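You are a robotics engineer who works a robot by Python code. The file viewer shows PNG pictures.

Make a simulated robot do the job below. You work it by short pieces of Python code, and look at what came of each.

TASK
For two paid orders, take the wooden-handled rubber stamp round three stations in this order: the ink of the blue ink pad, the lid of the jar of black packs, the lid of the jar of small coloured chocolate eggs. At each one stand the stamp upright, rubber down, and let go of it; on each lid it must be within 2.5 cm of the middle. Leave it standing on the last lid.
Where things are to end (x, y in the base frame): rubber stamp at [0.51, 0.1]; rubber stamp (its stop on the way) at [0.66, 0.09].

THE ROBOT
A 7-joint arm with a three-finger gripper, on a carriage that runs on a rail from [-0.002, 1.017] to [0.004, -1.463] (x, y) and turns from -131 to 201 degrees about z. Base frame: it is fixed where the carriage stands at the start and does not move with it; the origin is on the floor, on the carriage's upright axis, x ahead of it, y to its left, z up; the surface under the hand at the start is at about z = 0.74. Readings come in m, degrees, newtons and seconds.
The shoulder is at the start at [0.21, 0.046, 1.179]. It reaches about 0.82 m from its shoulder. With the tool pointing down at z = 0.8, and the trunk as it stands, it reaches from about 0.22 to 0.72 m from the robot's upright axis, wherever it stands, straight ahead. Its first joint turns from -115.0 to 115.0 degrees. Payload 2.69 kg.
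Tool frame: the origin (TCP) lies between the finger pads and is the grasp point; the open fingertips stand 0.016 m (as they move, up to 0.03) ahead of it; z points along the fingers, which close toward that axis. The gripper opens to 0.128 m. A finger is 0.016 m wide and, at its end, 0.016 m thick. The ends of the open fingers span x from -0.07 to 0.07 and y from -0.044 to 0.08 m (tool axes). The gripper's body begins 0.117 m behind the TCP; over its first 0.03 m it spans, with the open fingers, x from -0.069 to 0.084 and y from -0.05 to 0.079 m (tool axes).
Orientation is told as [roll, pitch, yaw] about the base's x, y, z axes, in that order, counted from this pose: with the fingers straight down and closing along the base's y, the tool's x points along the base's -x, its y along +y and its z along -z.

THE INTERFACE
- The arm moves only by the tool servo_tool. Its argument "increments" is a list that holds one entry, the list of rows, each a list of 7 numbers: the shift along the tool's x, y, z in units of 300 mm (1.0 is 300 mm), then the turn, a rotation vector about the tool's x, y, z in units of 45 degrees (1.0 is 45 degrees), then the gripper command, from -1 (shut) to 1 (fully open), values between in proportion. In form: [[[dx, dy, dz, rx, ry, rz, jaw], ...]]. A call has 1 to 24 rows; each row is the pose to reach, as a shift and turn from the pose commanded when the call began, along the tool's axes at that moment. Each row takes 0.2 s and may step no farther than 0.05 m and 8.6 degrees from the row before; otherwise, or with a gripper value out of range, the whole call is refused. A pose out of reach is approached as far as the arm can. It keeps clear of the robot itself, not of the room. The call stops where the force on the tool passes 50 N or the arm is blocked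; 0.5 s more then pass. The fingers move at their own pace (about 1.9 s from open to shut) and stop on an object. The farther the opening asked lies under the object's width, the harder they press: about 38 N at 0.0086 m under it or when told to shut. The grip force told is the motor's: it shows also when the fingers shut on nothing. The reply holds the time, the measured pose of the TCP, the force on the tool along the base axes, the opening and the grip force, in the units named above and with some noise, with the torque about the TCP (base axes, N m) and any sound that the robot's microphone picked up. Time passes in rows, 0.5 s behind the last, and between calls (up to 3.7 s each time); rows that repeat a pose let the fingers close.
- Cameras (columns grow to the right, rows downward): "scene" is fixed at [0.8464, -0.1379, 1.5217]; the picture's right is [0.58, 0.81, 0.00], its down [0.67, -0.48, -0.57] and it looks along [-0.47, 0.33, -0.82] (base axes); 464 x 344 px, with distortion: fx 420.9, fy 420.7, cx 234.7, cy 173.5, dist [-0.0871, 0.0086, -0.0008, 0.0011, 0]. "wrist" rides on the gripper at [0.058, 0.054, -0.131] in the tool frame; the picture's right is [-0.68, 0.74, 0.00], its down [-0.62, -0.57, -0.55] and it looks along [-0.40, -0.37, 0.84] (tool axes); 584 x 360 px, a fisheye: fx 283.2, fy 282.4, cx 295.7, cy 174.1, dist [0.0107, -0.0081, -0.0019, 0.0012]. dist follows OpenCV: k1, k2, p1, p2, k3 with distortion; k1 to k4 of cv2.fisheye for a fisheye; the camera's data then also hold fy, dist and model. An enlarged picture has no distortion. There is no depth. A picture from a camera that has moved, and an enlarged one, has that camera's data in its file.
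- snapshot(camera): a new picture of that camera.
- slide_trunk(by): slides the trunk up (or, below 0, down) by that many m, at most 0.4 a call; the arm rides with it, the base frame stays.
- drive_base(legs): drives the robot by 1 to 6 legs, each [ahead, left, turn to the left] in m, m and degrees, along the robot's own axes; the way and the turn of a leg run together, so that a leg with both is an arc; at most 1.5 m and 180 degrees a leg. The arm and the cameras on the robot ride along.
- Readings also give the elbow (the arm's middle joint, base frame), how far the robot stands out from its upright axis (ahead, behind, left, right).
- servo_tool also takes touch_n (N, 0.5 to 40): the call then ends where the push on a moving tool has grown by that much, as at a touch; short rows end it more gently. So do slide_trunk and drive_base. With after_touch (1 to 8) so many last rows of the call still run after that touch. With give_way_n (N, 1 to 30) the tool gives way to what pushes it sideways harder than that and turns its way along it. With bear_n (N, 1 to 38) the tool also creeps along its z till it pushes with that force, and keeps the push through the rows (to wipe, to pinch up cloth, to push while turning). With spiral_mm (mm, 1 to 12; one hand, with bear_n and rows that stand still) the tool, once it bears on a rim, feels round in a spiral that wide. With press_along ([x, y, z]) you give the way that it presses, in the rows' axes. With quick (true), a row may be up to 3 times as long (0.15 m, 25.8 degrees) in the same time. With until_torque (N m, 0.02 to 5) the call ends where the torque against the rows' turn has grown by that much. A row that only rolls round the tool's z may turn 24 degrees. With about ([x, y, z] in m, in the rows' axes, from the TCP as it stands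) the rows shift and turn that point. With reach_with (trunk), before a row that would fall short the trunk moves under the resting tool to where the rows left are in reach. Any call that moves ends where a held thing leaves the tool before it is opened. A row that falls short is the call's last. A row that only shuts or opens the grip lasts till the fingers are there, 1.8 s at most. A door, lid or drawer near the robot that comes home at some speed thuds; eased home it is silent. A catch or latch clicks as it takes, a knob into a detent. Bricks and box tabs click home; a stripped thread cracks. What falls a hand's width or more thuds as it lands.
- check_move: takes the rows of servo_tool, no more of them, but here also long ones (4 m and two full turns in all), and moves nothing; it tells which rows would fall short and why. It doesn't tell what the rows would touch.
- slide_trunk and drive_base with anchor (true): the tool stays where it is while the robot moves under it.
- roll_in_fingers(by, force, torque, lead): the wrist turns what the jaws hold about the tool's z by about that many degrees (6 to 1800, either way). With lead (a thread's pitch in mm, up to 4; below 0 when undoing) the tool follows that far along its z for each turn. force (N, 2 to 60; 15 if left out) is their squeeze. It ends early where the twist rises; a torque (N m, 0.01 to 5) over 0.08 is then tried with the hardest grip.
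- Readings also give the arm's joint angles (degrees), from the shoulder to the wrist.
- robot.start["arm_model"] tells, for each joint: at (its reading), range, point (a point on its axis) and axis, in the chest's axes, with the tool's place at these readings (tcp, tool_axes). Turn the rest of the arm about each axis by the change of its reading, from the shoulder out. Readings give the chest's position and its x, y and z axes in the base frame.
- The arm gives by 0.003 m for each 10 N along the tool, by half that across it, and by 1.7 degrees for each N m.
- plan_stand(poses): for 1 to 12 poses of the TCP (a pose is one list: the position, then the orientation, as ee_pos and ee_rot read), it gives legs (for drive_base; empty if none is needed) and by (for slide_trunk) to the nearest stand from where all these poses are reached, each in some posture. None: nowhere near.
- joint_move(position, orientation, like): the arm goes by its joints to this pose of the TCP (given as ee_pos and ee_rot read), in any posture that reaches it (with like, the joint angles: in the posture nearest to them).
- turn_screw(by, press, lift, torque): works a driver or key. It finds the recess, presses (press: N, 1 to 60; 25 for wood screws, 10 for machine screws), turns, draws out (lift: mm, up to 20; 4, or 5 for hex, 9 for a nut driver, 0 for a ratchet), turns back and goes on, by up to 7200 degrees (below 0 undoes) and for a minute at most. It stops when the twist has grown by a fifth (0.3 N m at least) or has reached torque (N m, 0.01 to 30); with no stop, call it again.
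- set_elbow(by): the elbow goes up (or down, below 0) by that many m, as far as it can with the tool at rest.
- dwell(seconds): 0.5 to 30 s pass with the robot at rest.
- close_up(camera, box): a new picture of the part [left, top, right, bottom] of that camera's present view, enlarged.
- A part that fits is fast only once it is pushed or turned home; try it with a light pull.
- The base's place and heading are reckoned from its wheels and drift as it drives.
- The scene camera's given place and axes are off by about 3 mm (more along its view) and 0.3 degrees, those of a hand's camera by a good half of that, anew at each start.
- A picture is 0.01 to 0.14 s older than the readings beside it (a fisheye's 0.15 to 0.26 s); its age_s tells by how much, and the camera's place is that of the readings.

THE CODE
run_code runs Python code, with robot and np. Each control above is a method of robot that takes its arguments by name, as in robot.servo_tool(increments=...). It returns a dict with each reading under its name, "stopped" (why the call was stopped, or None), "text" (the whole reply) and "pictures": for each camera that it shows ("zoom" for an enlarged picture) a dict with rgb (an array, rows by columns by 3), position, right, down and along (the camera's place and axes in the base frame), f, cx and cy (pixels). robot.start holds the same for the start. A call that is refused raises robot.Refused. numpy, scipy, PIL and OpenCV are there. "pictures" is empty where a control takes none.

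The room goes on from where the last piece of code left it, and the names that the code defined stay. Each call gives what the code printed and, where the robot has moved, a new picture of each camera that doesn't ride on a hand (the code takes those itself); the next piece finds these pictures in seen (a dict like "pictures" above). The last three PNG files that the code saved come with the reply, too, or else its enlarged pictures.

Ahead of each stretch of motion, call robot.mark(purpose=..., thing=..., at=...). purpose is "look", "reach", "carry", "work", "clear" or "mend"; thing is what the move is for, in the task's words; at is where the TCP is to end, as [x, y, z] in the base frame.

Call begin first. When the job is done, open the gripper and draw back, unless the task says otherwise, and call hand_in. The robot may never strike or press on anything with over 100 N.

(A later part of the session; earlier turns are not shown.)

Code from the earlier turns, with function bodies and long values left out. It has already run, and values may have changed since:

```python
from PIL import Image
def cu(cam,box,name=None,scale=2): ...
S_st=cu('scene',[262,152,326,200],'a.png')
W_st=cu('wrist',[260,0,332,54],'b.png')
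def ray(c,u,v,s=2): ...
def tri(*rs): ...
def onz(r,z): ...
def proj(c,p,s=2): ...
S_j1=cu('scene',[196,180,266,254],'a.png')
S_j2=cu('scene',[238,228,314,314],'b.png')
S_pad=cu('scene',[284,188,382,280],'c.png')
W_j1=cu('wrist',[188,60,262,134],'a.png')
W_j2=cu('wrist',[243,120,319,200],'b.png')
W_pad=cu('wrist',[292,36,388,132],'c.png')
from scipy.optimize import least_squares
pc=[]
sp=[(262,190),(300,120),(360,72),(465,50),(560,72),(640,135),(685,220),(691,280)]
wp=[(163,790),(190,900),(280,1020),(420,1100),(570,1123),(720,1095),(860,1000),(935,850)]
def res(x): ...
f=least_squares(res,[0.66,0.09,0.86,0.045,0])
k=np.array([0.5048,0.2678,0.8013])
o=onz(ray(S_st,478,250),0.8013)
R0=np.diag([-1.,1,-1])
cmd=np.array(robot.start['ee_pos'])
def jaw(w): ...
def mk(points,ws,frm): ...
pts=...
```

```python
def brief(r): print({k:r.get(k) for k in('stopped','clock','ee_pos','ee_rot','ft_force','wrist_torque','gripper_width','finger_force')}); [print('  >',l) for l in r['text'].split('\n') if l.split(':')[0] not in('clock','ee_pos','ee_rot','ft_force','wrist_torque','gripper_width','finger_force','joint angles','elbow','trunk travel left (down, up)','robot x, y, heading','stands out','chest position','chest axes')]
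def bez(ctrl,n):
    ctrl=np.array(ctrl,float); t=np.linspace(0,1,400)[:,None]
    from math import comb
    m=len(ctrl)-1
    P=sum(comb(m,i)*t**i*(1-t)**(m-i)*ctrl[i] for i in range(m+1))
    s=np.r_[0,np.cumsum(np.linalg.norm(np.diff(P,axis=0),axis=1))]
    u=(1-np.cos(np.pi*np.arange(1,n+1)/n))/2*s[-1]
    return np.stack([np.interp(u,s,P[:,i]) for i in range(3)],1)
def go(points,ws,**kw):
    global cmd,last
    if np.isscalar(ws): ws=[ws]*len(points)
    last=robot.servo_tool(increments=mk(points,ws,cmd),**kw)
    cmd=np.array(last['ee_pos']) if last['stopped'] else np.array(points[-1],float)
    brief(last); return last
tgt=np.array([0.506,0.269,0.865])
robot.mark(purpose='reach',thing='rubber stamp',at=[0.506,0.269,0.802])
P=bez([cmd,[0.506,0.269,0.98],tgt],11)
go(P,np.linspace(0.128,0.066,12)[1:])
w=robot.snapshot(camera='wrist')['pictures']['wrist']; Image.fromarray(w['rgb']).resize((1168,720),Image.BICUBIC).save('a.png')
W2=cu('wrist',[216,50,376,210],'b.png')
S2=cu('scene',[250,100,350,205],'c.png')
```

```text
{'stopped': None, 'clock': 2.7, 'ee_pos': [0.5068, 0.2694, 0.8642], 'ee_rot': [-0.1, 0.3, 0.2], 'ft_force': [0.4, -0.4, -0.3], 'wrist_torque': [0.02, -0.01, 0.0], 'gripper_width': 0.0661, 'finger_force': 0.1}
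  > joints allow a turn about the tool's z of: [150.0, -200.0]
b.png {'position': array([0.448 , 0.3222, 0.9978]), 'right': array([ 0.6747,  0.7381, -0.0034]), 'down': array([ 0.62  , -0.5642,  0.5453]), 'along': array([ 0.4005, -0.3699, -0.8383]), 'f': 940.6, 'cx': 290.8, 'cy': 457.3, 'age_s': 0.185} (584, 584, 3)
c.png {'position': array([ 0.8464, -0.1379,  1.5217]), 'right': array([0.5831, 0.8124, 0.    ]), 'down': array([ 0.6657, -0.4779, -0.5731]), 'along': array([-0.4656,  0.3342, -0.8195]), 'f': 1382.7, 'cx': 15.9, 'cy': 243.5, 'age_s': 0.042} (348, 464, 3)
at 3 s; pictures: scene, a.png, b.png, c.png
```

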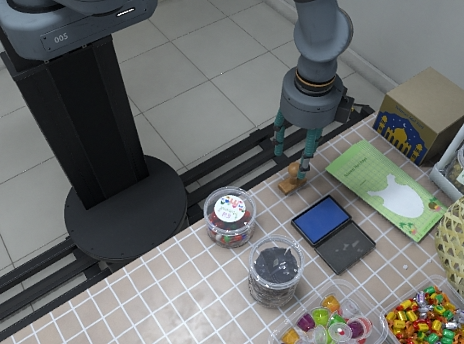

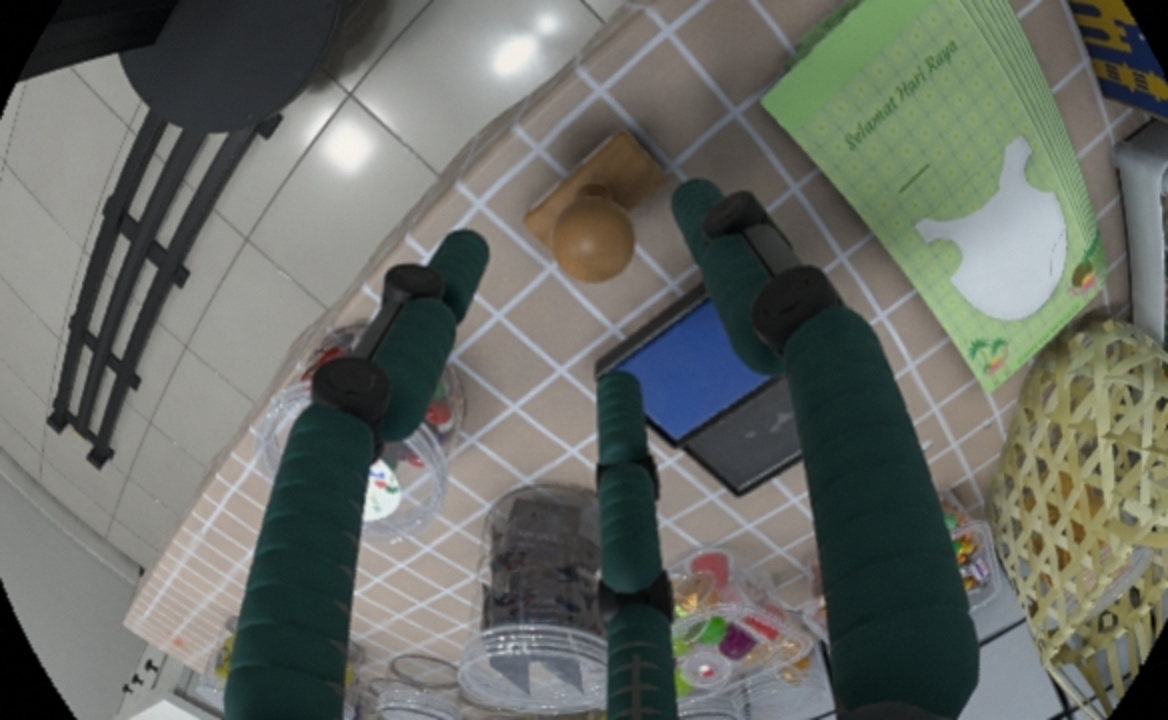

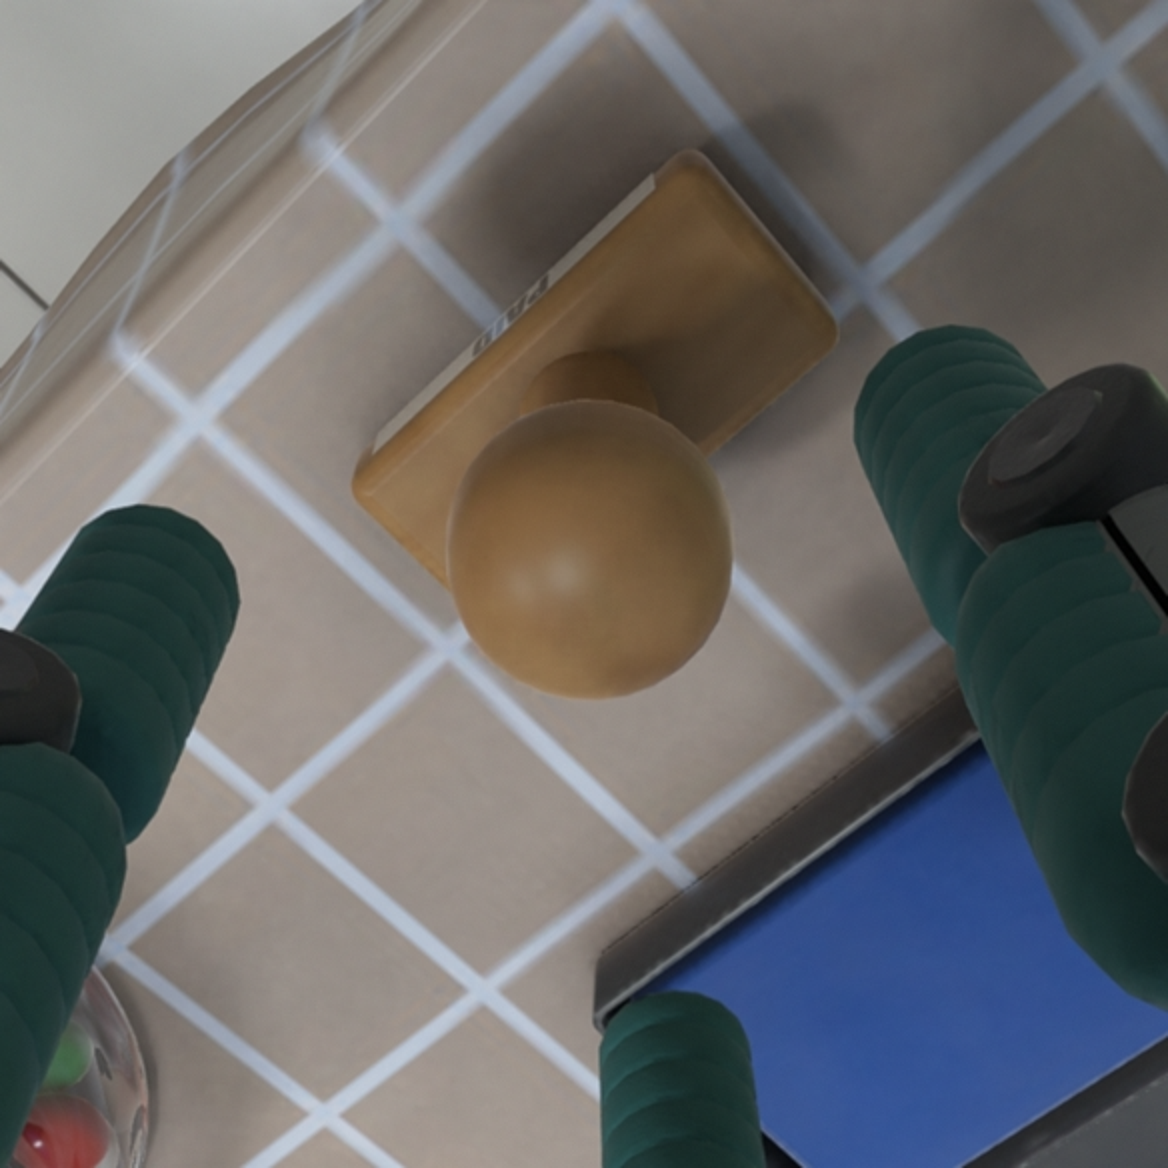

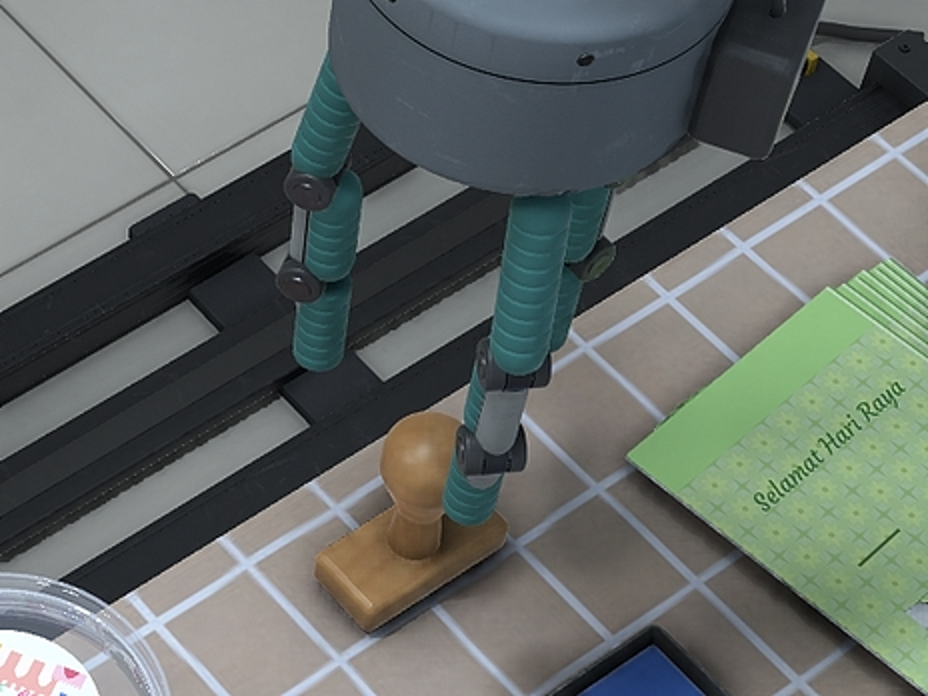

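```python
r2=ray(W2,590,550)
print(onz(r2,0.801), tri(r2,ray(W_st,575,651)), tri(r2,ray(S_st,478,250)))
k=onz(r2,0.801)
print('dia',285/2/W2['f']*((k-W2['position'])@W2['along']))
for b in [(398,220),(200,420),(865,282),(450,648)]: print(onz(ray(W2,*b),0.74).round(4))
tips=[]
for a,b in [((318,352),(150,598)),((467,507),(676,1050)),((550,332),(945,420))]:
    t=tri(ray(S2,*a),ray(W2,*b)); print(t); tips.append(onz(ray(W2,*b),0.8385))
print(np.round(tips,4),np.mean(tips,0))
```

```text
[0.50699025 0.26856744 0.801     ] (array([0.5068, 0.2696, 0.803 ]), [0.0006, 0.0006]) (array([0.5046, 0.267 , 0.8021]), [0.0027, 0.0027])
dia 0.03157872092923578
[0.4741 0.2642 0.74  ]
[0.4744 0.2246 0.74  ]
[0.522  0.3048 0.74  ]
[0.5226 0.226  0.74  ]
(array([0.4703, 0.2445, 0.8383]), [0.0024, 0.0024])
(array([0.5417, 0.2453, 0.8376]), [0.003, 0.003])
(array([0.506 , 0.3082, 0.8395]), [0.0017, 0.0017])
[[0.4722 0.246  0.8385]
 [0.5434 0.2478 0.8385]
 [0.5076 0.3094 0.8385]] [0.50771271 0.26773162 0.8385    ]
at 3 s; pictures: none, as the robot has not moved
```

```python
g=np.array([0.5062,0.269,0.806])
robot.mark(purpose='reach',thing='rubber stamp',at=g.tolist())
P=list(bez([cmd,g],5))+[g]*2
go(P,[0.066,0.062,0.058,0.054,0.050,0.036,0.025])
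W3=cu('wrist',[216,70,376,230],'b.png')
S3=cu('scene',[250,120,340,205],'c.png')
```

```text
{'stopped': None, 'clock': 5.5, 'ee_pos': [0.5055, 0.2683, 0.8036], 'ee_rot': [-0.2, -0.1, 0.1], 'ft_force': [0.1, -0.3, 0.5], 'wrist_torque': [-0.02, 0.01, 0.04], 'gripper_width': 0.0301, 'finger_force': 16.0}
  > mean force: [0.06, -0.3, 0.01]
  > joints allow a turn about the tool's z of: [150.0, -210.0]
b.png {'position': array([0.4478, 0.3223, 0.9367]), 'right': array([ 0.6733,  0.7395, -0.0011]), 'down': array([ 0.6175, -0.5614,  0.5509]), 'along': array([ 0.4067, -0.3716, -0.8346]), 'f': 960.4, 'cx': 290.7, 'cy': 383.6, 'age_s': 0.194} (584, 584, 3)
c.png {'position': array([ 0.8464, -0.1379,  1.5217]), 'right': array([0.5831, 0.8124, 0.    ]), 'down': array([ 0.6657, -0.4779, -0.5731]), 'along': array([-0.4656,  0.3342, -0.8195]), 'f': 1712.1, 'cx': -14.8, 'cy': 219.0, 'age_s': 0.05} (348, 464, 3)
at 5 s; pictures: scene, b.png, c.png
```

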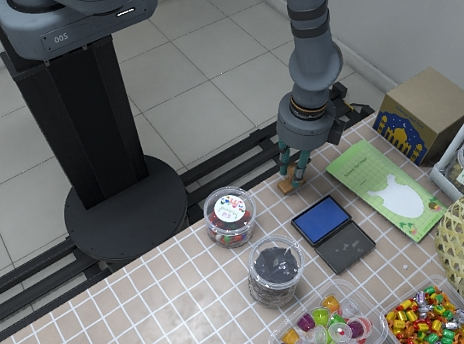

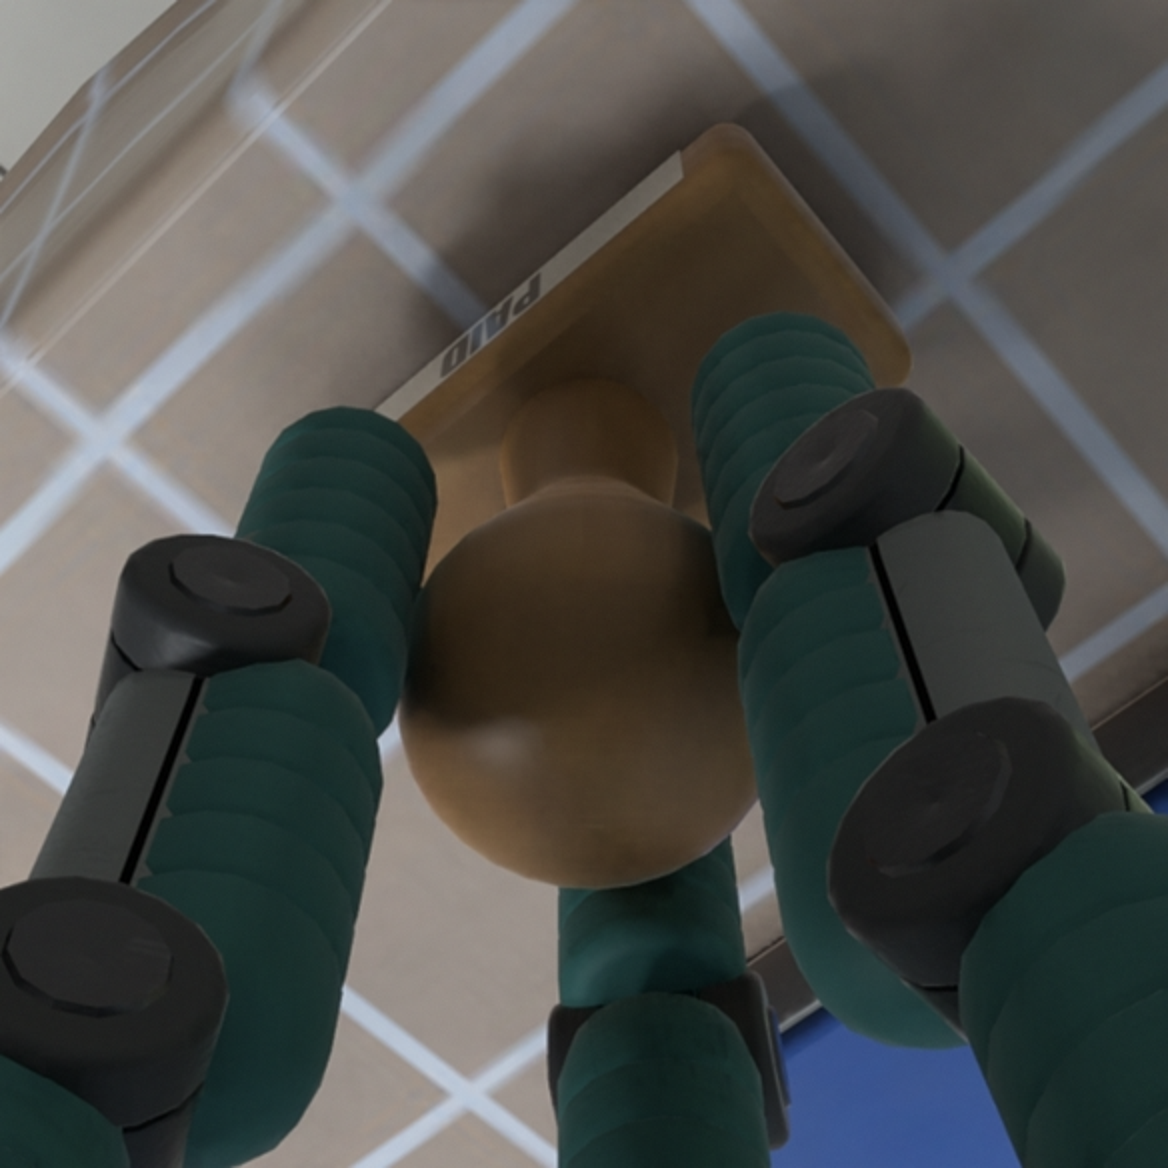

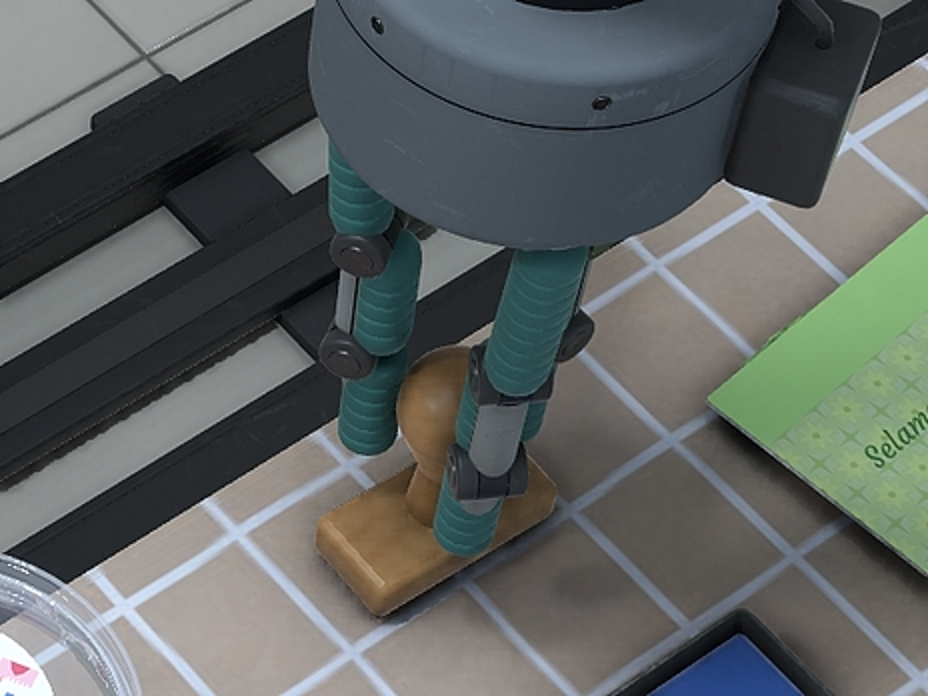

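```python
cmd=np.array(last['ee_pos'])
pad=np.array([0.6125,0.258,0.753+0.0636])
robot.mark(purpose='carry',thing='rubber stamp to the ink of the blue ink pad',at=pad.tolist())
P=bez([cmd,cmd+[0,0,0.075],pad+[0,0,0.065],pad+[0,0,0.012]],9)
print(P.round(3))
go(P,0.025)
W4=cu('wrist',[216,60,376,220],'b.png')
S4=cu('scene',[280,165,370,250],'c.png')
```

```text
[[0.506 0.268 0.808]
 [0.508 0.268 0.822]
 [0.518 0.267 0.842]
 [0.538 0.265 0.858]
 [0.565 0.263 0.865]
 [0.591 0.26  0.86 ]
 [0.607 0.258 0.847]
 [0.612 0.258 0.833]
 [0.612 0.258 0.829]]
{'stopped': None, 'clock': 7.7, 'ee_pos': [0.6135, 0.2595, 0.8301], 'ee_rot': [-0.2, -0.1, 0.1], 'ft_force': [0.2, -0.3, -0.1], 'wrist_torque': [-0.01, 0.01, -0.01], 'gripper_width': 0.0301, 'finger_force': 16.5}
  > joints allow a turn about the tool's z of: [170.0, -190.0]
b.png {'position': array([0.5554, 0.3126, 0.9613]), 'right': array([ 6.742e-01,  7.385e-01, -7.000e-04]), 'down': array([ 0.6162, -0.562 ,  0.5518]), 'along': array([ 0.4071, -0.3725, -0.8339]), 'f': 951.1, 'cx': 290.5, 'cy': 420.8, 'age_s': 0.197} (584, 584, 3)
c.png {'position': array([ 0.8464, -0.1379,  1.5217]), 'right': array([0.5831, 0.8124, 0.    ]), 'down': array([ 0.6657, -0.4779, -0.5731]), 'along': array([-0.4656,  0.3342, -0.8195]), 'f': 1701.9, 'cx': -136.3, 'cy': 34.5, 'age_s': 0.02} (348, 464, 3)
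at 8 s; pictures: scene, b.png, c.png
```

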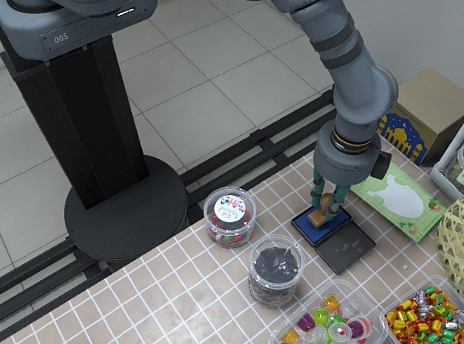

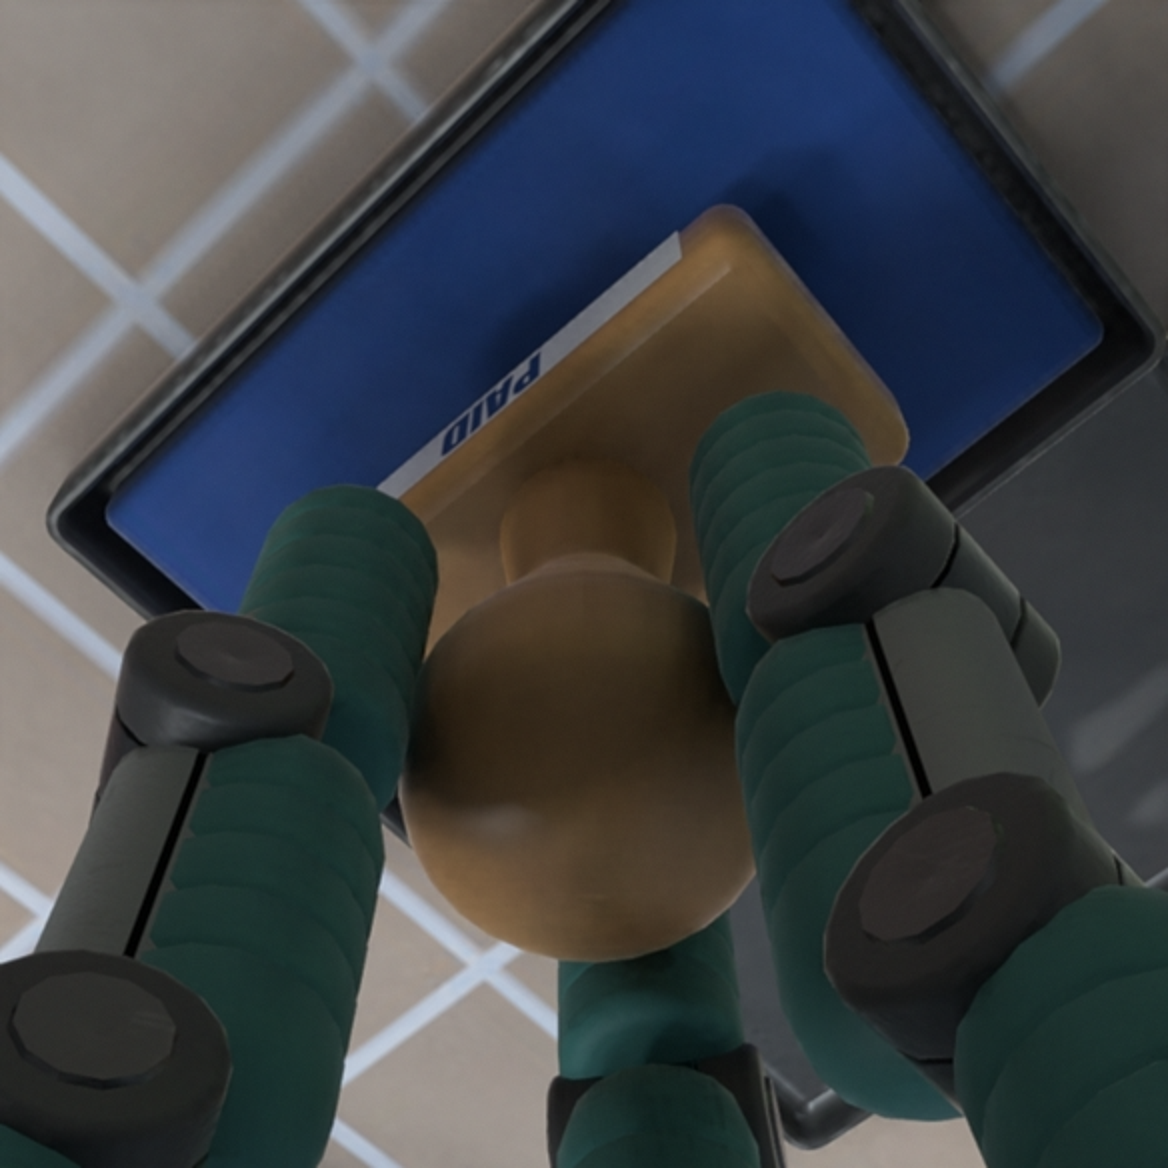

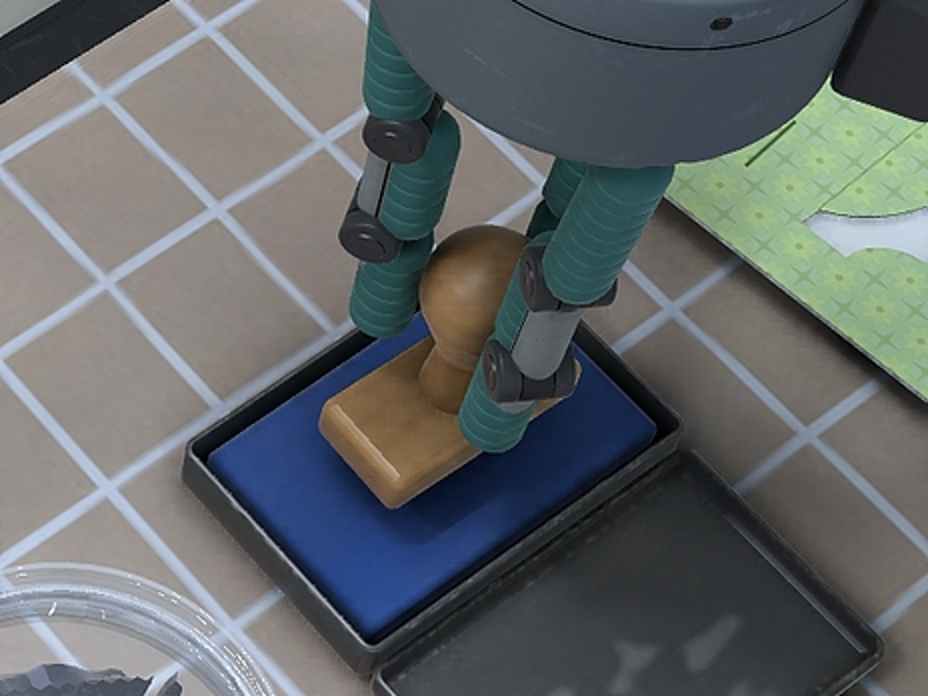

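```python
robot.mark(purpose='carry',thing='rubber stamp to the ink of the blue ink pad',at=pad.tolist())
P=[cmd-[0,0,d] for d in (0.004,0.008,0.011,0.013,0.015,0.017,0.019,0.021)]
go(P,0.025,touch_n=2.5)
S5=cu('scene',[280,165,370,250],'c.png')
```

```text
{'stopped': "stopped in row 6: the force on the tool changed by as much as was asked; the commanded pose now lies on the row's line, as far along as the tool got", 'clock': 9.3, 'ee_pos': [0.6131, 0.2591, 0.8187], 'ee_rot': [-0.2, -0.1, 0.1], 'ft_force': [0.1, 0.9, 0.2], 'wrist_torque': [-0.05, -0.03, -0.01], 'gripper_width': 0.0301, 'finger_force': 16.5}
  > joints allow a turn about the tool's z of: [170.0, -190.0]
  > stopped in row 6: the force on the tool changed by as much as was asked; the commanded pose now lies on the row's line, as far along as the tool got
c.png {'position': array([ 0.8464, -0.1379,  1.5217]), 'right': array([0.5831, 0.8124, 0.    ]), 'down': array([ 0.6657, -0.4779, -0.5731]), 'along': array([-0.4656,  0.3342, -0.8195]), 'f': 1701.9, 'cx': -136.3, 'cy': 34.5, 'age_s': 0.029} (348, 464, 3)
at 9 s; pictures: scene, c.png
```

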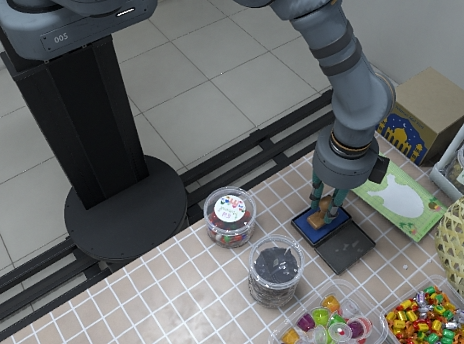

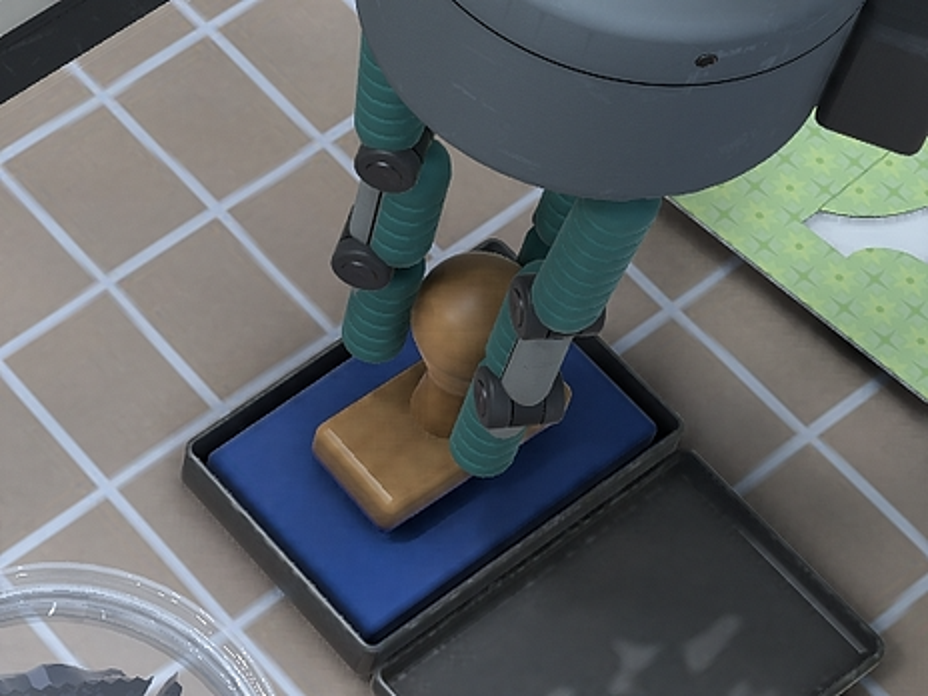

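```python
robot.mark(purpose='clear',thing='rubber stamp on the ink of the blue ink pad',at=cmd.tolist())
go([cmd]*7,[0.036]+[0.075]*6)
W6=cu('wrist',[206,50,386,230],'b.png')
S6=cu('scene',[280,165,370,250],'c.png')
```

```text
{'stopped': None, 'clock': 11.7, 'ee_pos': [0.6122, 0.2571, 0.819], 'ee_rot': [-0.2, -0.1, 0.1], 'ft_force': [-0.7, 0.4, -0.6], 'wrist_torque': [0.01, -0.01, 0.01], 'gripper_width': 0.0752, 'finger_force': 0.1}
  > mean force: [-0.18, 0.1, -0.02]
  > joints allow a turn about the tool's z of: [170.0, -190.0]
b.png {'position': array([0.5541, 0.3118, 0.9508]), 'right': array([ 0.6734,  0.7393, -0.0017]), 'down': array([ 0.6164, -0.5603,  0.5534]), 'along': array([ 0.4081, -0.3737, -0.833 ]), 'f': 829.8, 'cx': 290.7, 'cy': 407.8, 'age_s': 0.198} (584, 584, 3)
c.png {'position': array([ 0.8464, -0.1379,  1.5217]), 'right': array([0.5831, 0.8124, 0.    ]), 'down': array([ 0.6657, -0.4779, -0.5731]), 'along': array([-0.4656,  0.3342, -0.8195]), 'f': 1701.9, 'cx': -136.3, 'cy': 34.5, 'age_s': 0.021} (348, 464, 3)
at 12 s; pictures: scene, b.png, c.png
```

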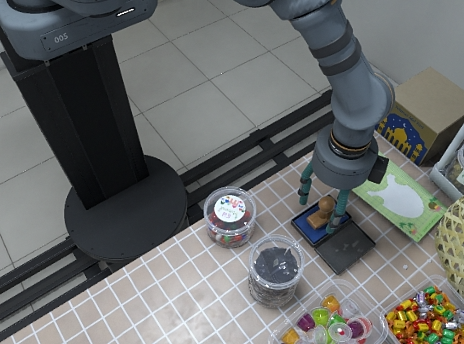

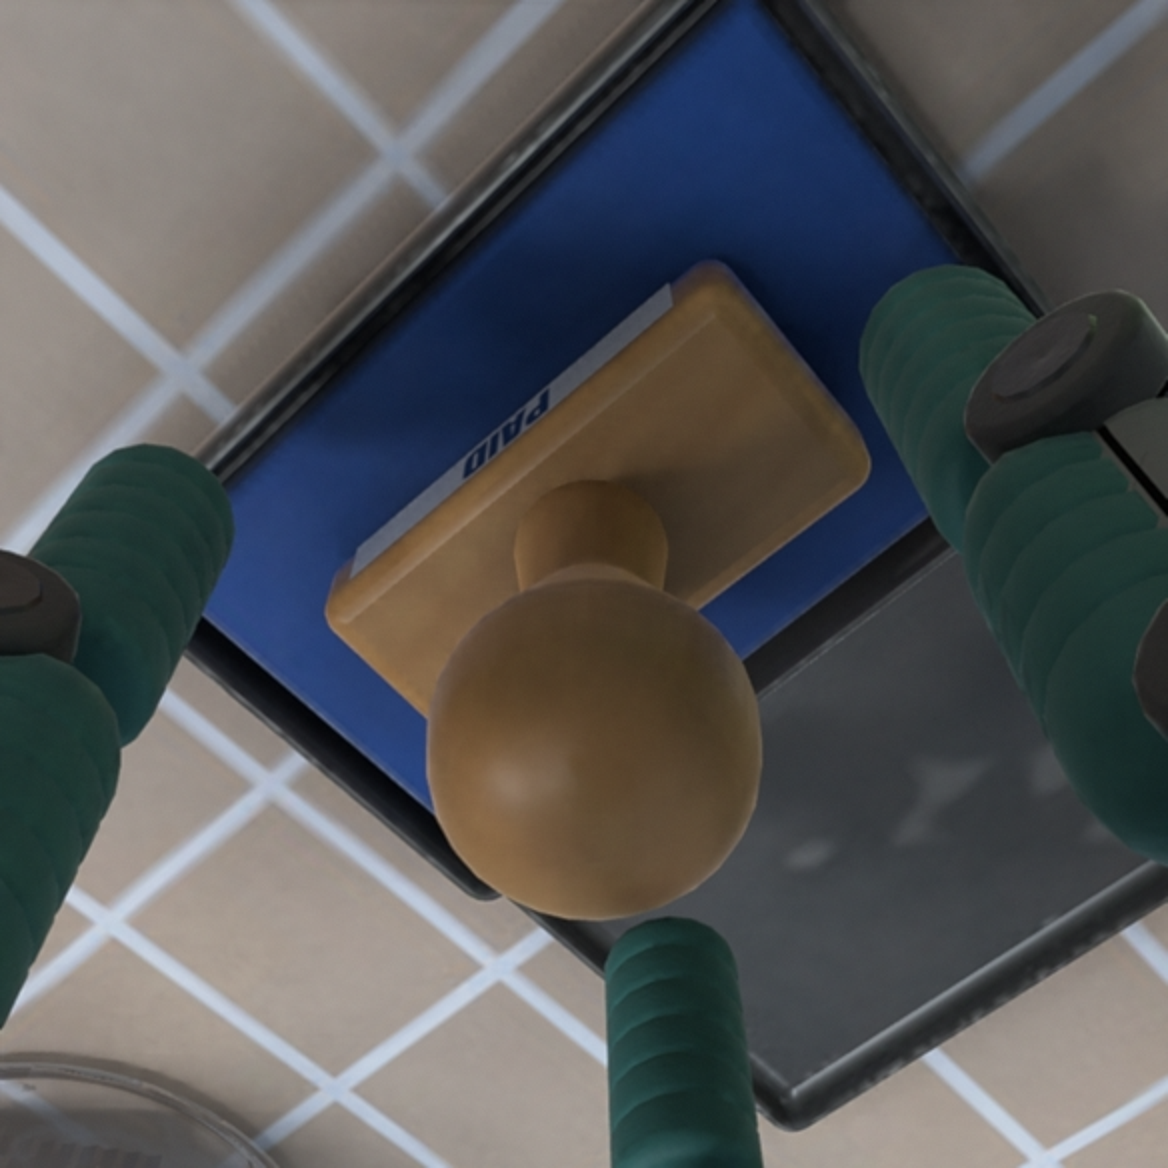

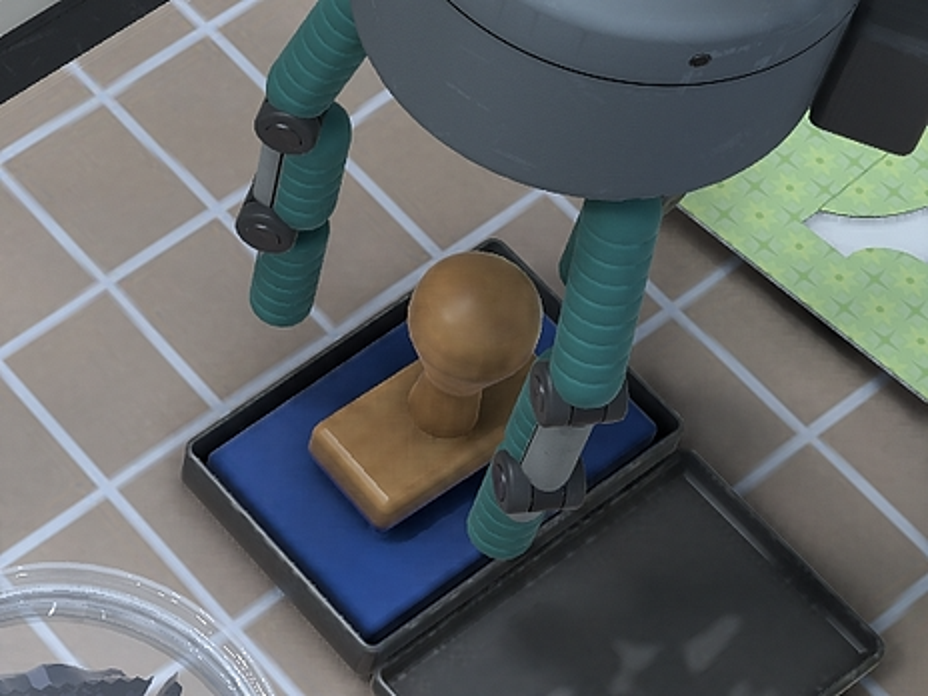

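```python
robot.mark(purpose='reach',thing='rubber stamp',at=cmd.tolist())
r=go([cmd]*2,[0.04,0.025])
assert 0.027<r['gripper_width']<0.033 and r['finger_force']>8
j2=np.array([0.659,0.089,0.865+0.0645])
P=bez([cmd,cmd+[0,0,0.14],[0.625,0.21,1.02],j2+[0,0,0.085],j2+[0,0,0.016]],13)
print(P.round(3), np.linalg.norm(np.diff(P,axis=0),axis=1).max())
assert all(p[2]>0.944 for p in P if p[1]<0.20)
robot.mark(purpose='carry',thing='rubber stamp to the lid of the jar of black packs',at=j2.tolist())
go(P,0.025)
W7=cu('wrist',[186,30,406,250],'b.png')
S7=cu('scene',[232,205,332,310],'c.png')
```

```text
{'stopped': None, 'clock': 13.6, 'ee_pos': [0.6127, 0.2575, 0.819], 'ee_rot': [-0.2, -0.1, 0.1], 'ft_force': [-0.1, 0.3, -0.3], 'wrist_torque': [0.0, 0.0, 0.02], 'gripper_width': 0.03, 'finger_force': 18.1}
  > mean force: [0.14, 0.03, -0.03]
  > joints allow a turn about the tool's z of: [170.0, -190.0]
[[0.613 0.259 0.823]
 [0.613 0.259 0.837]
 [0.614 0.257 0.859]
 [0.615 0.253 0.888]
 [0.617 0.244 0.921]
 [0.622 0.226 0.954]
 [0.629 0.198 0.98 ]
 [0.638 0.164 0.993]
 [0.647 0.131 0.993]
 [0.654 0.106 0.981]
 [0.658 0.093 0.964]
 [0.659 0.089 0.95 ]
 [0.659 0.089 0.946]] 0.03877754353161871
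{'stopped': None, 'clock': 16.6, 'ee_pos': [0.6596, 0.0877, 0.9452], 'ee_rot': [-0.2, 0.0, 0.0], 'ft_force': [0.1, 0.2, -1.0], 'wrist_torque': [0.01, -0.01, -0.02], 'gripper_width': 0.03, 'finger_force': 18.6}
  > joints allow a turn about the tool's z of: [190.0, -170.0]
b.png {'position': array([0.6008, 0.1416, 1.0763]), 'right': array([ 0.6741,  0.7386, -0.0032]), 'down': array([ 0.6175, -0.5612,  0.551 ]), 'along': array([ 0.4053, -0.3734, -0.8344]), 'f': 648.3, 'cx': 290.9, 'cy': 389.7, 'age_s': 0.186} (584, 584, 3)
c.png {'position': array([ 0.8464, -0.1379,  1.5217]), 'right': array([0.5831, 0.8124, 0.    ]), 'down': array([ 0.6657, -0.4779, -0.5731]), 'along': array([-0.4656,  0.3342, -0.8195]), 'f': 1368.3, 'cx': 76.1, 'cy': -102.6, 'age_s': 0.043} (348, 464, 3)
at 17 s; pictures: scene, b.png, c.png
```

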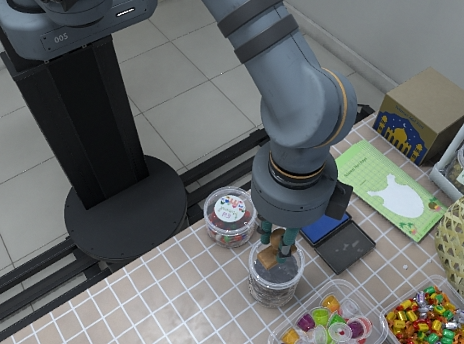

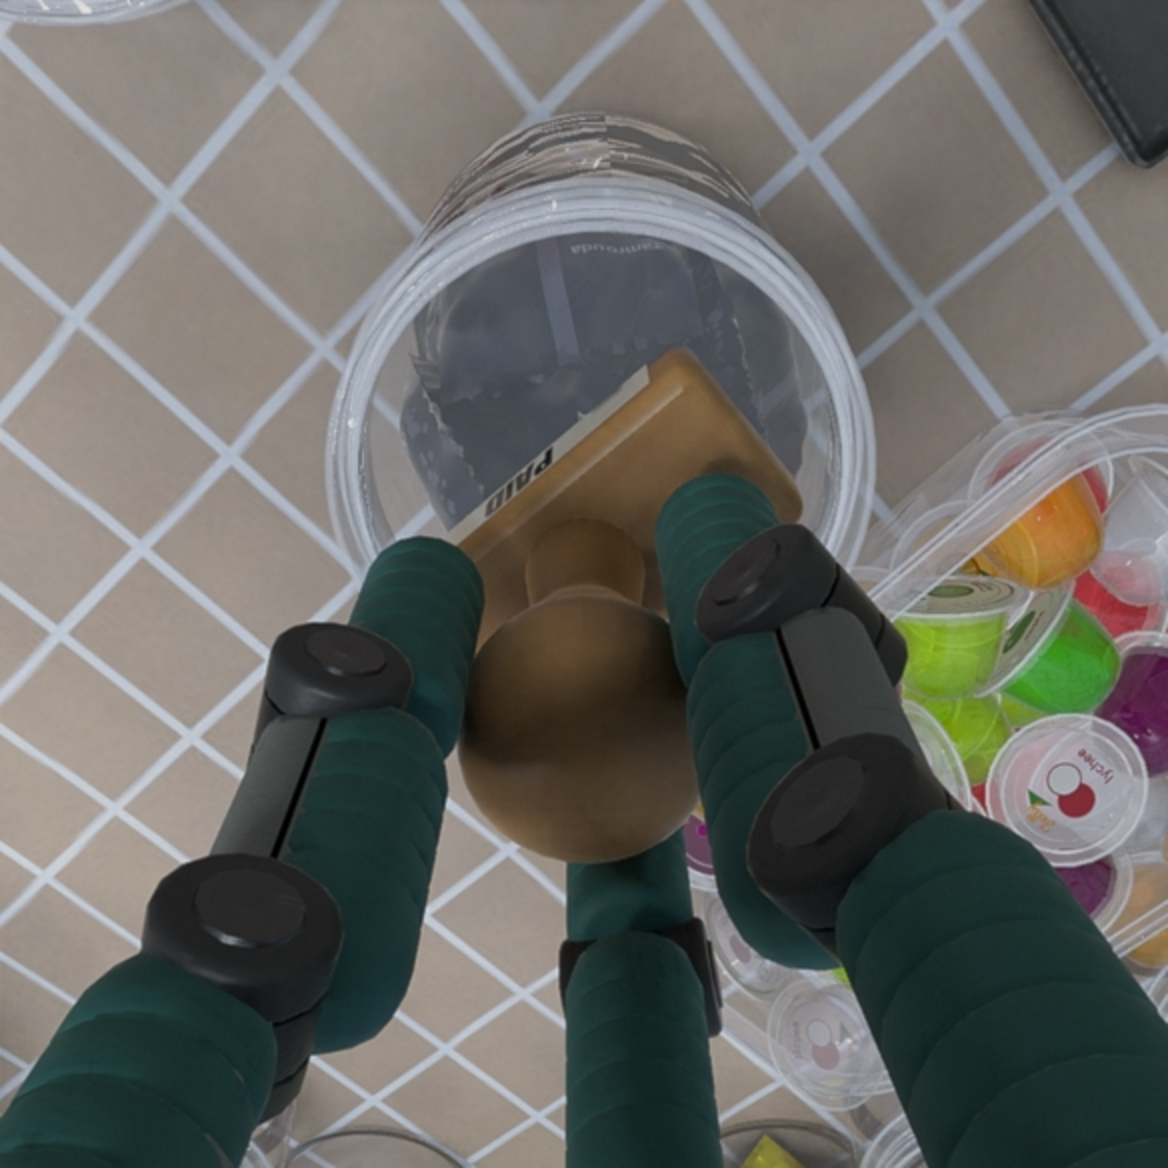

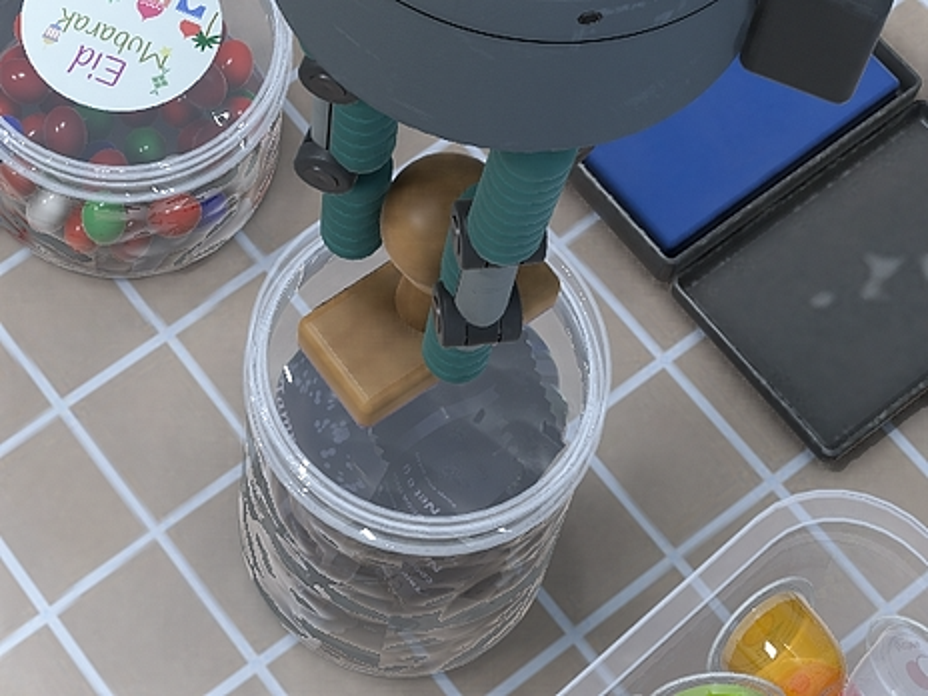

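```python
a=onz(ray(W7,325,470),0.863);b=onz(ray(W7,876,470),0.863);print(a,b,(a+b)/2,np.linalg.norm(a-b), proj(W7,[0.66,0.089,0.865]))
robot.mark(purpose='carry',thing='rubber stamp to the lid of the jar of black packs',at=[0.660,0.090,0.9295])
P=[cmd+[0.0005*min(1,d/0.008),0.0015*min(1,d/0.008),-d] for d in (0.004,0.008,0.011,0.013,0.015,0.017,0.019,0.021,0.023,0.025)]
go(P,0.025,touch_n=2.5)
S8=cu('scene',[232,205,332,310],'c.png')
```

```text
[0.62818258 0.05635659 0.863     ] [0.69134383 0.12572341 0.863     ] [0.6597632 0.09104   0.863    ] 0.09381417697728428 [592.51347424 483.07198091]
{'stopped': "stopped in row 7: the force on the tool changed by as much as was asked; the commanded pose now lies on the row's line, as far along as the tool got", 'clock': 18.6, 'ee_pos': [0.6589, 0.0904, 0.9295], 'ee_rot': [-0.2, -0.1, 0.1], 'ft_force': [0.5, 0.0, 0.4], 'wrist_torque': [0.02, -0.03, 0.01], 'gripper_width': 0.03, 'finger_force': 18.4}
  > joints allow a turn about the tool's z of: [190.0, -170.0]
  > stopped in row 7: the force on the tool changed by as much as was asked; the commanded pose now lies on the row's line, as far along as the tool got
c.png {'position': array([ 0.8464, -0.1379,  1.5217]), 'right': array([0.5831, 0.8124, 0.    ]), 'down': array([ 0.6657, -0.4779, -0.5731]), 'along': array([-0.4656,  0.3342, -0.8195]), 'f': 1368.3, 'cx': 76.1, 'cy': -102.6, 'age_s': 0.041} (348, 464, 3)
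at 19 s; pictures: scene, c.png
```

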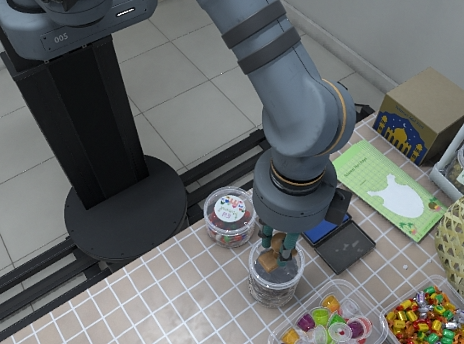

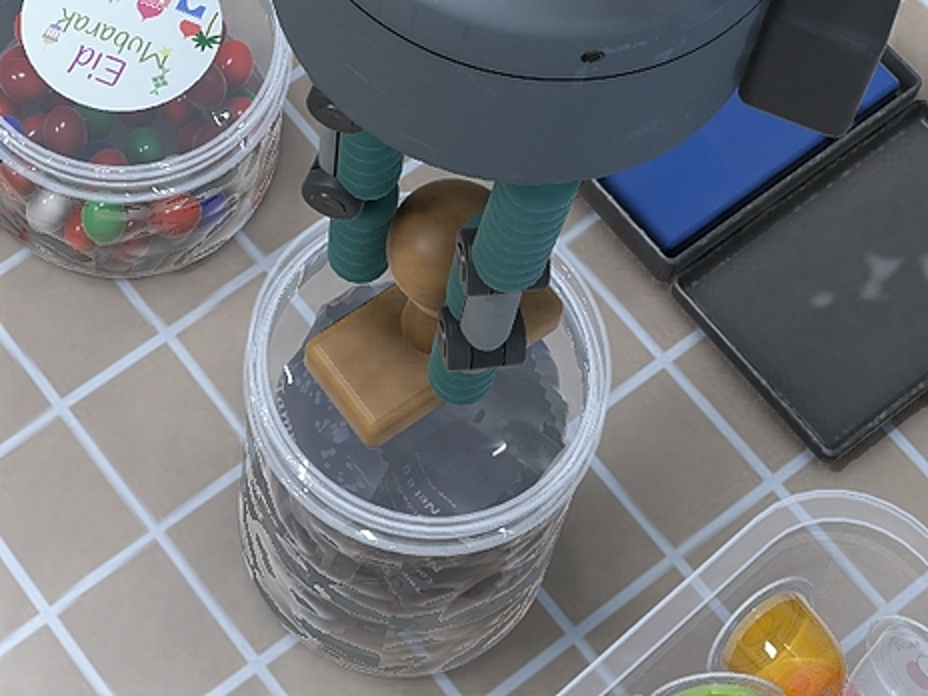

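```python
robot.mark(purpose='clear',thing='rubber stamp on the lid of the jar of black packs',at=cmd.tolist())
go([cmd]*7,[0.036]+[0.075]*6)
W9=cu('wrist',[186,30,406,250],'b.png')
S9=cu('scene',[232,205,332,310],'c.png')
```

```text
{'stopped': None, 'clock': 20.9, 'ee_pos': [0.6589, 0.0904, 0.9295], 'ee_rot': [-0.2, -0.1, 0.1], 'ft_force': [-0.2, -0.7, 0.3], 'wrist_torque': [-0.01, -0.03, 0.0], 'gripper_width': 0.0752, 'finger_force': 0.1}
  > mean force: [-0.04, -0.13, 0.05]
  > joints allow a turn about the tool's z of: [190.0, -170.0]
b.png {'position': array([0.6008, 0.1442, 1.0604]), 'right': array([ 0.6743,  0.7384, -0.0015]), 'down': array([ 0.6165, -0.5617,  0.5518]), 'along': array([ 0.4066, -0.373 , -0.834 ]), 'f': 648.3, 'cx': 290.9, 'cy': 389.7, 'age_s': 0.193} (584, 584, 3)
c.png {'position': array([ 0.8464, -0.1379,  1.5217]), 'right': array([0.5831, 0.8124, 0.    ]), 'down': array([ 0.6657, -0.4779, -0.5731]), 'along': array([-0.4656,  0.3342, -0.8195]), 'f': 1368.3, 'cx': 76.1, 'cy': -102.6, 'age_s': 0.05} (348, 464, 3)
at 21 s; pictures: scene, b.png, c.png
```

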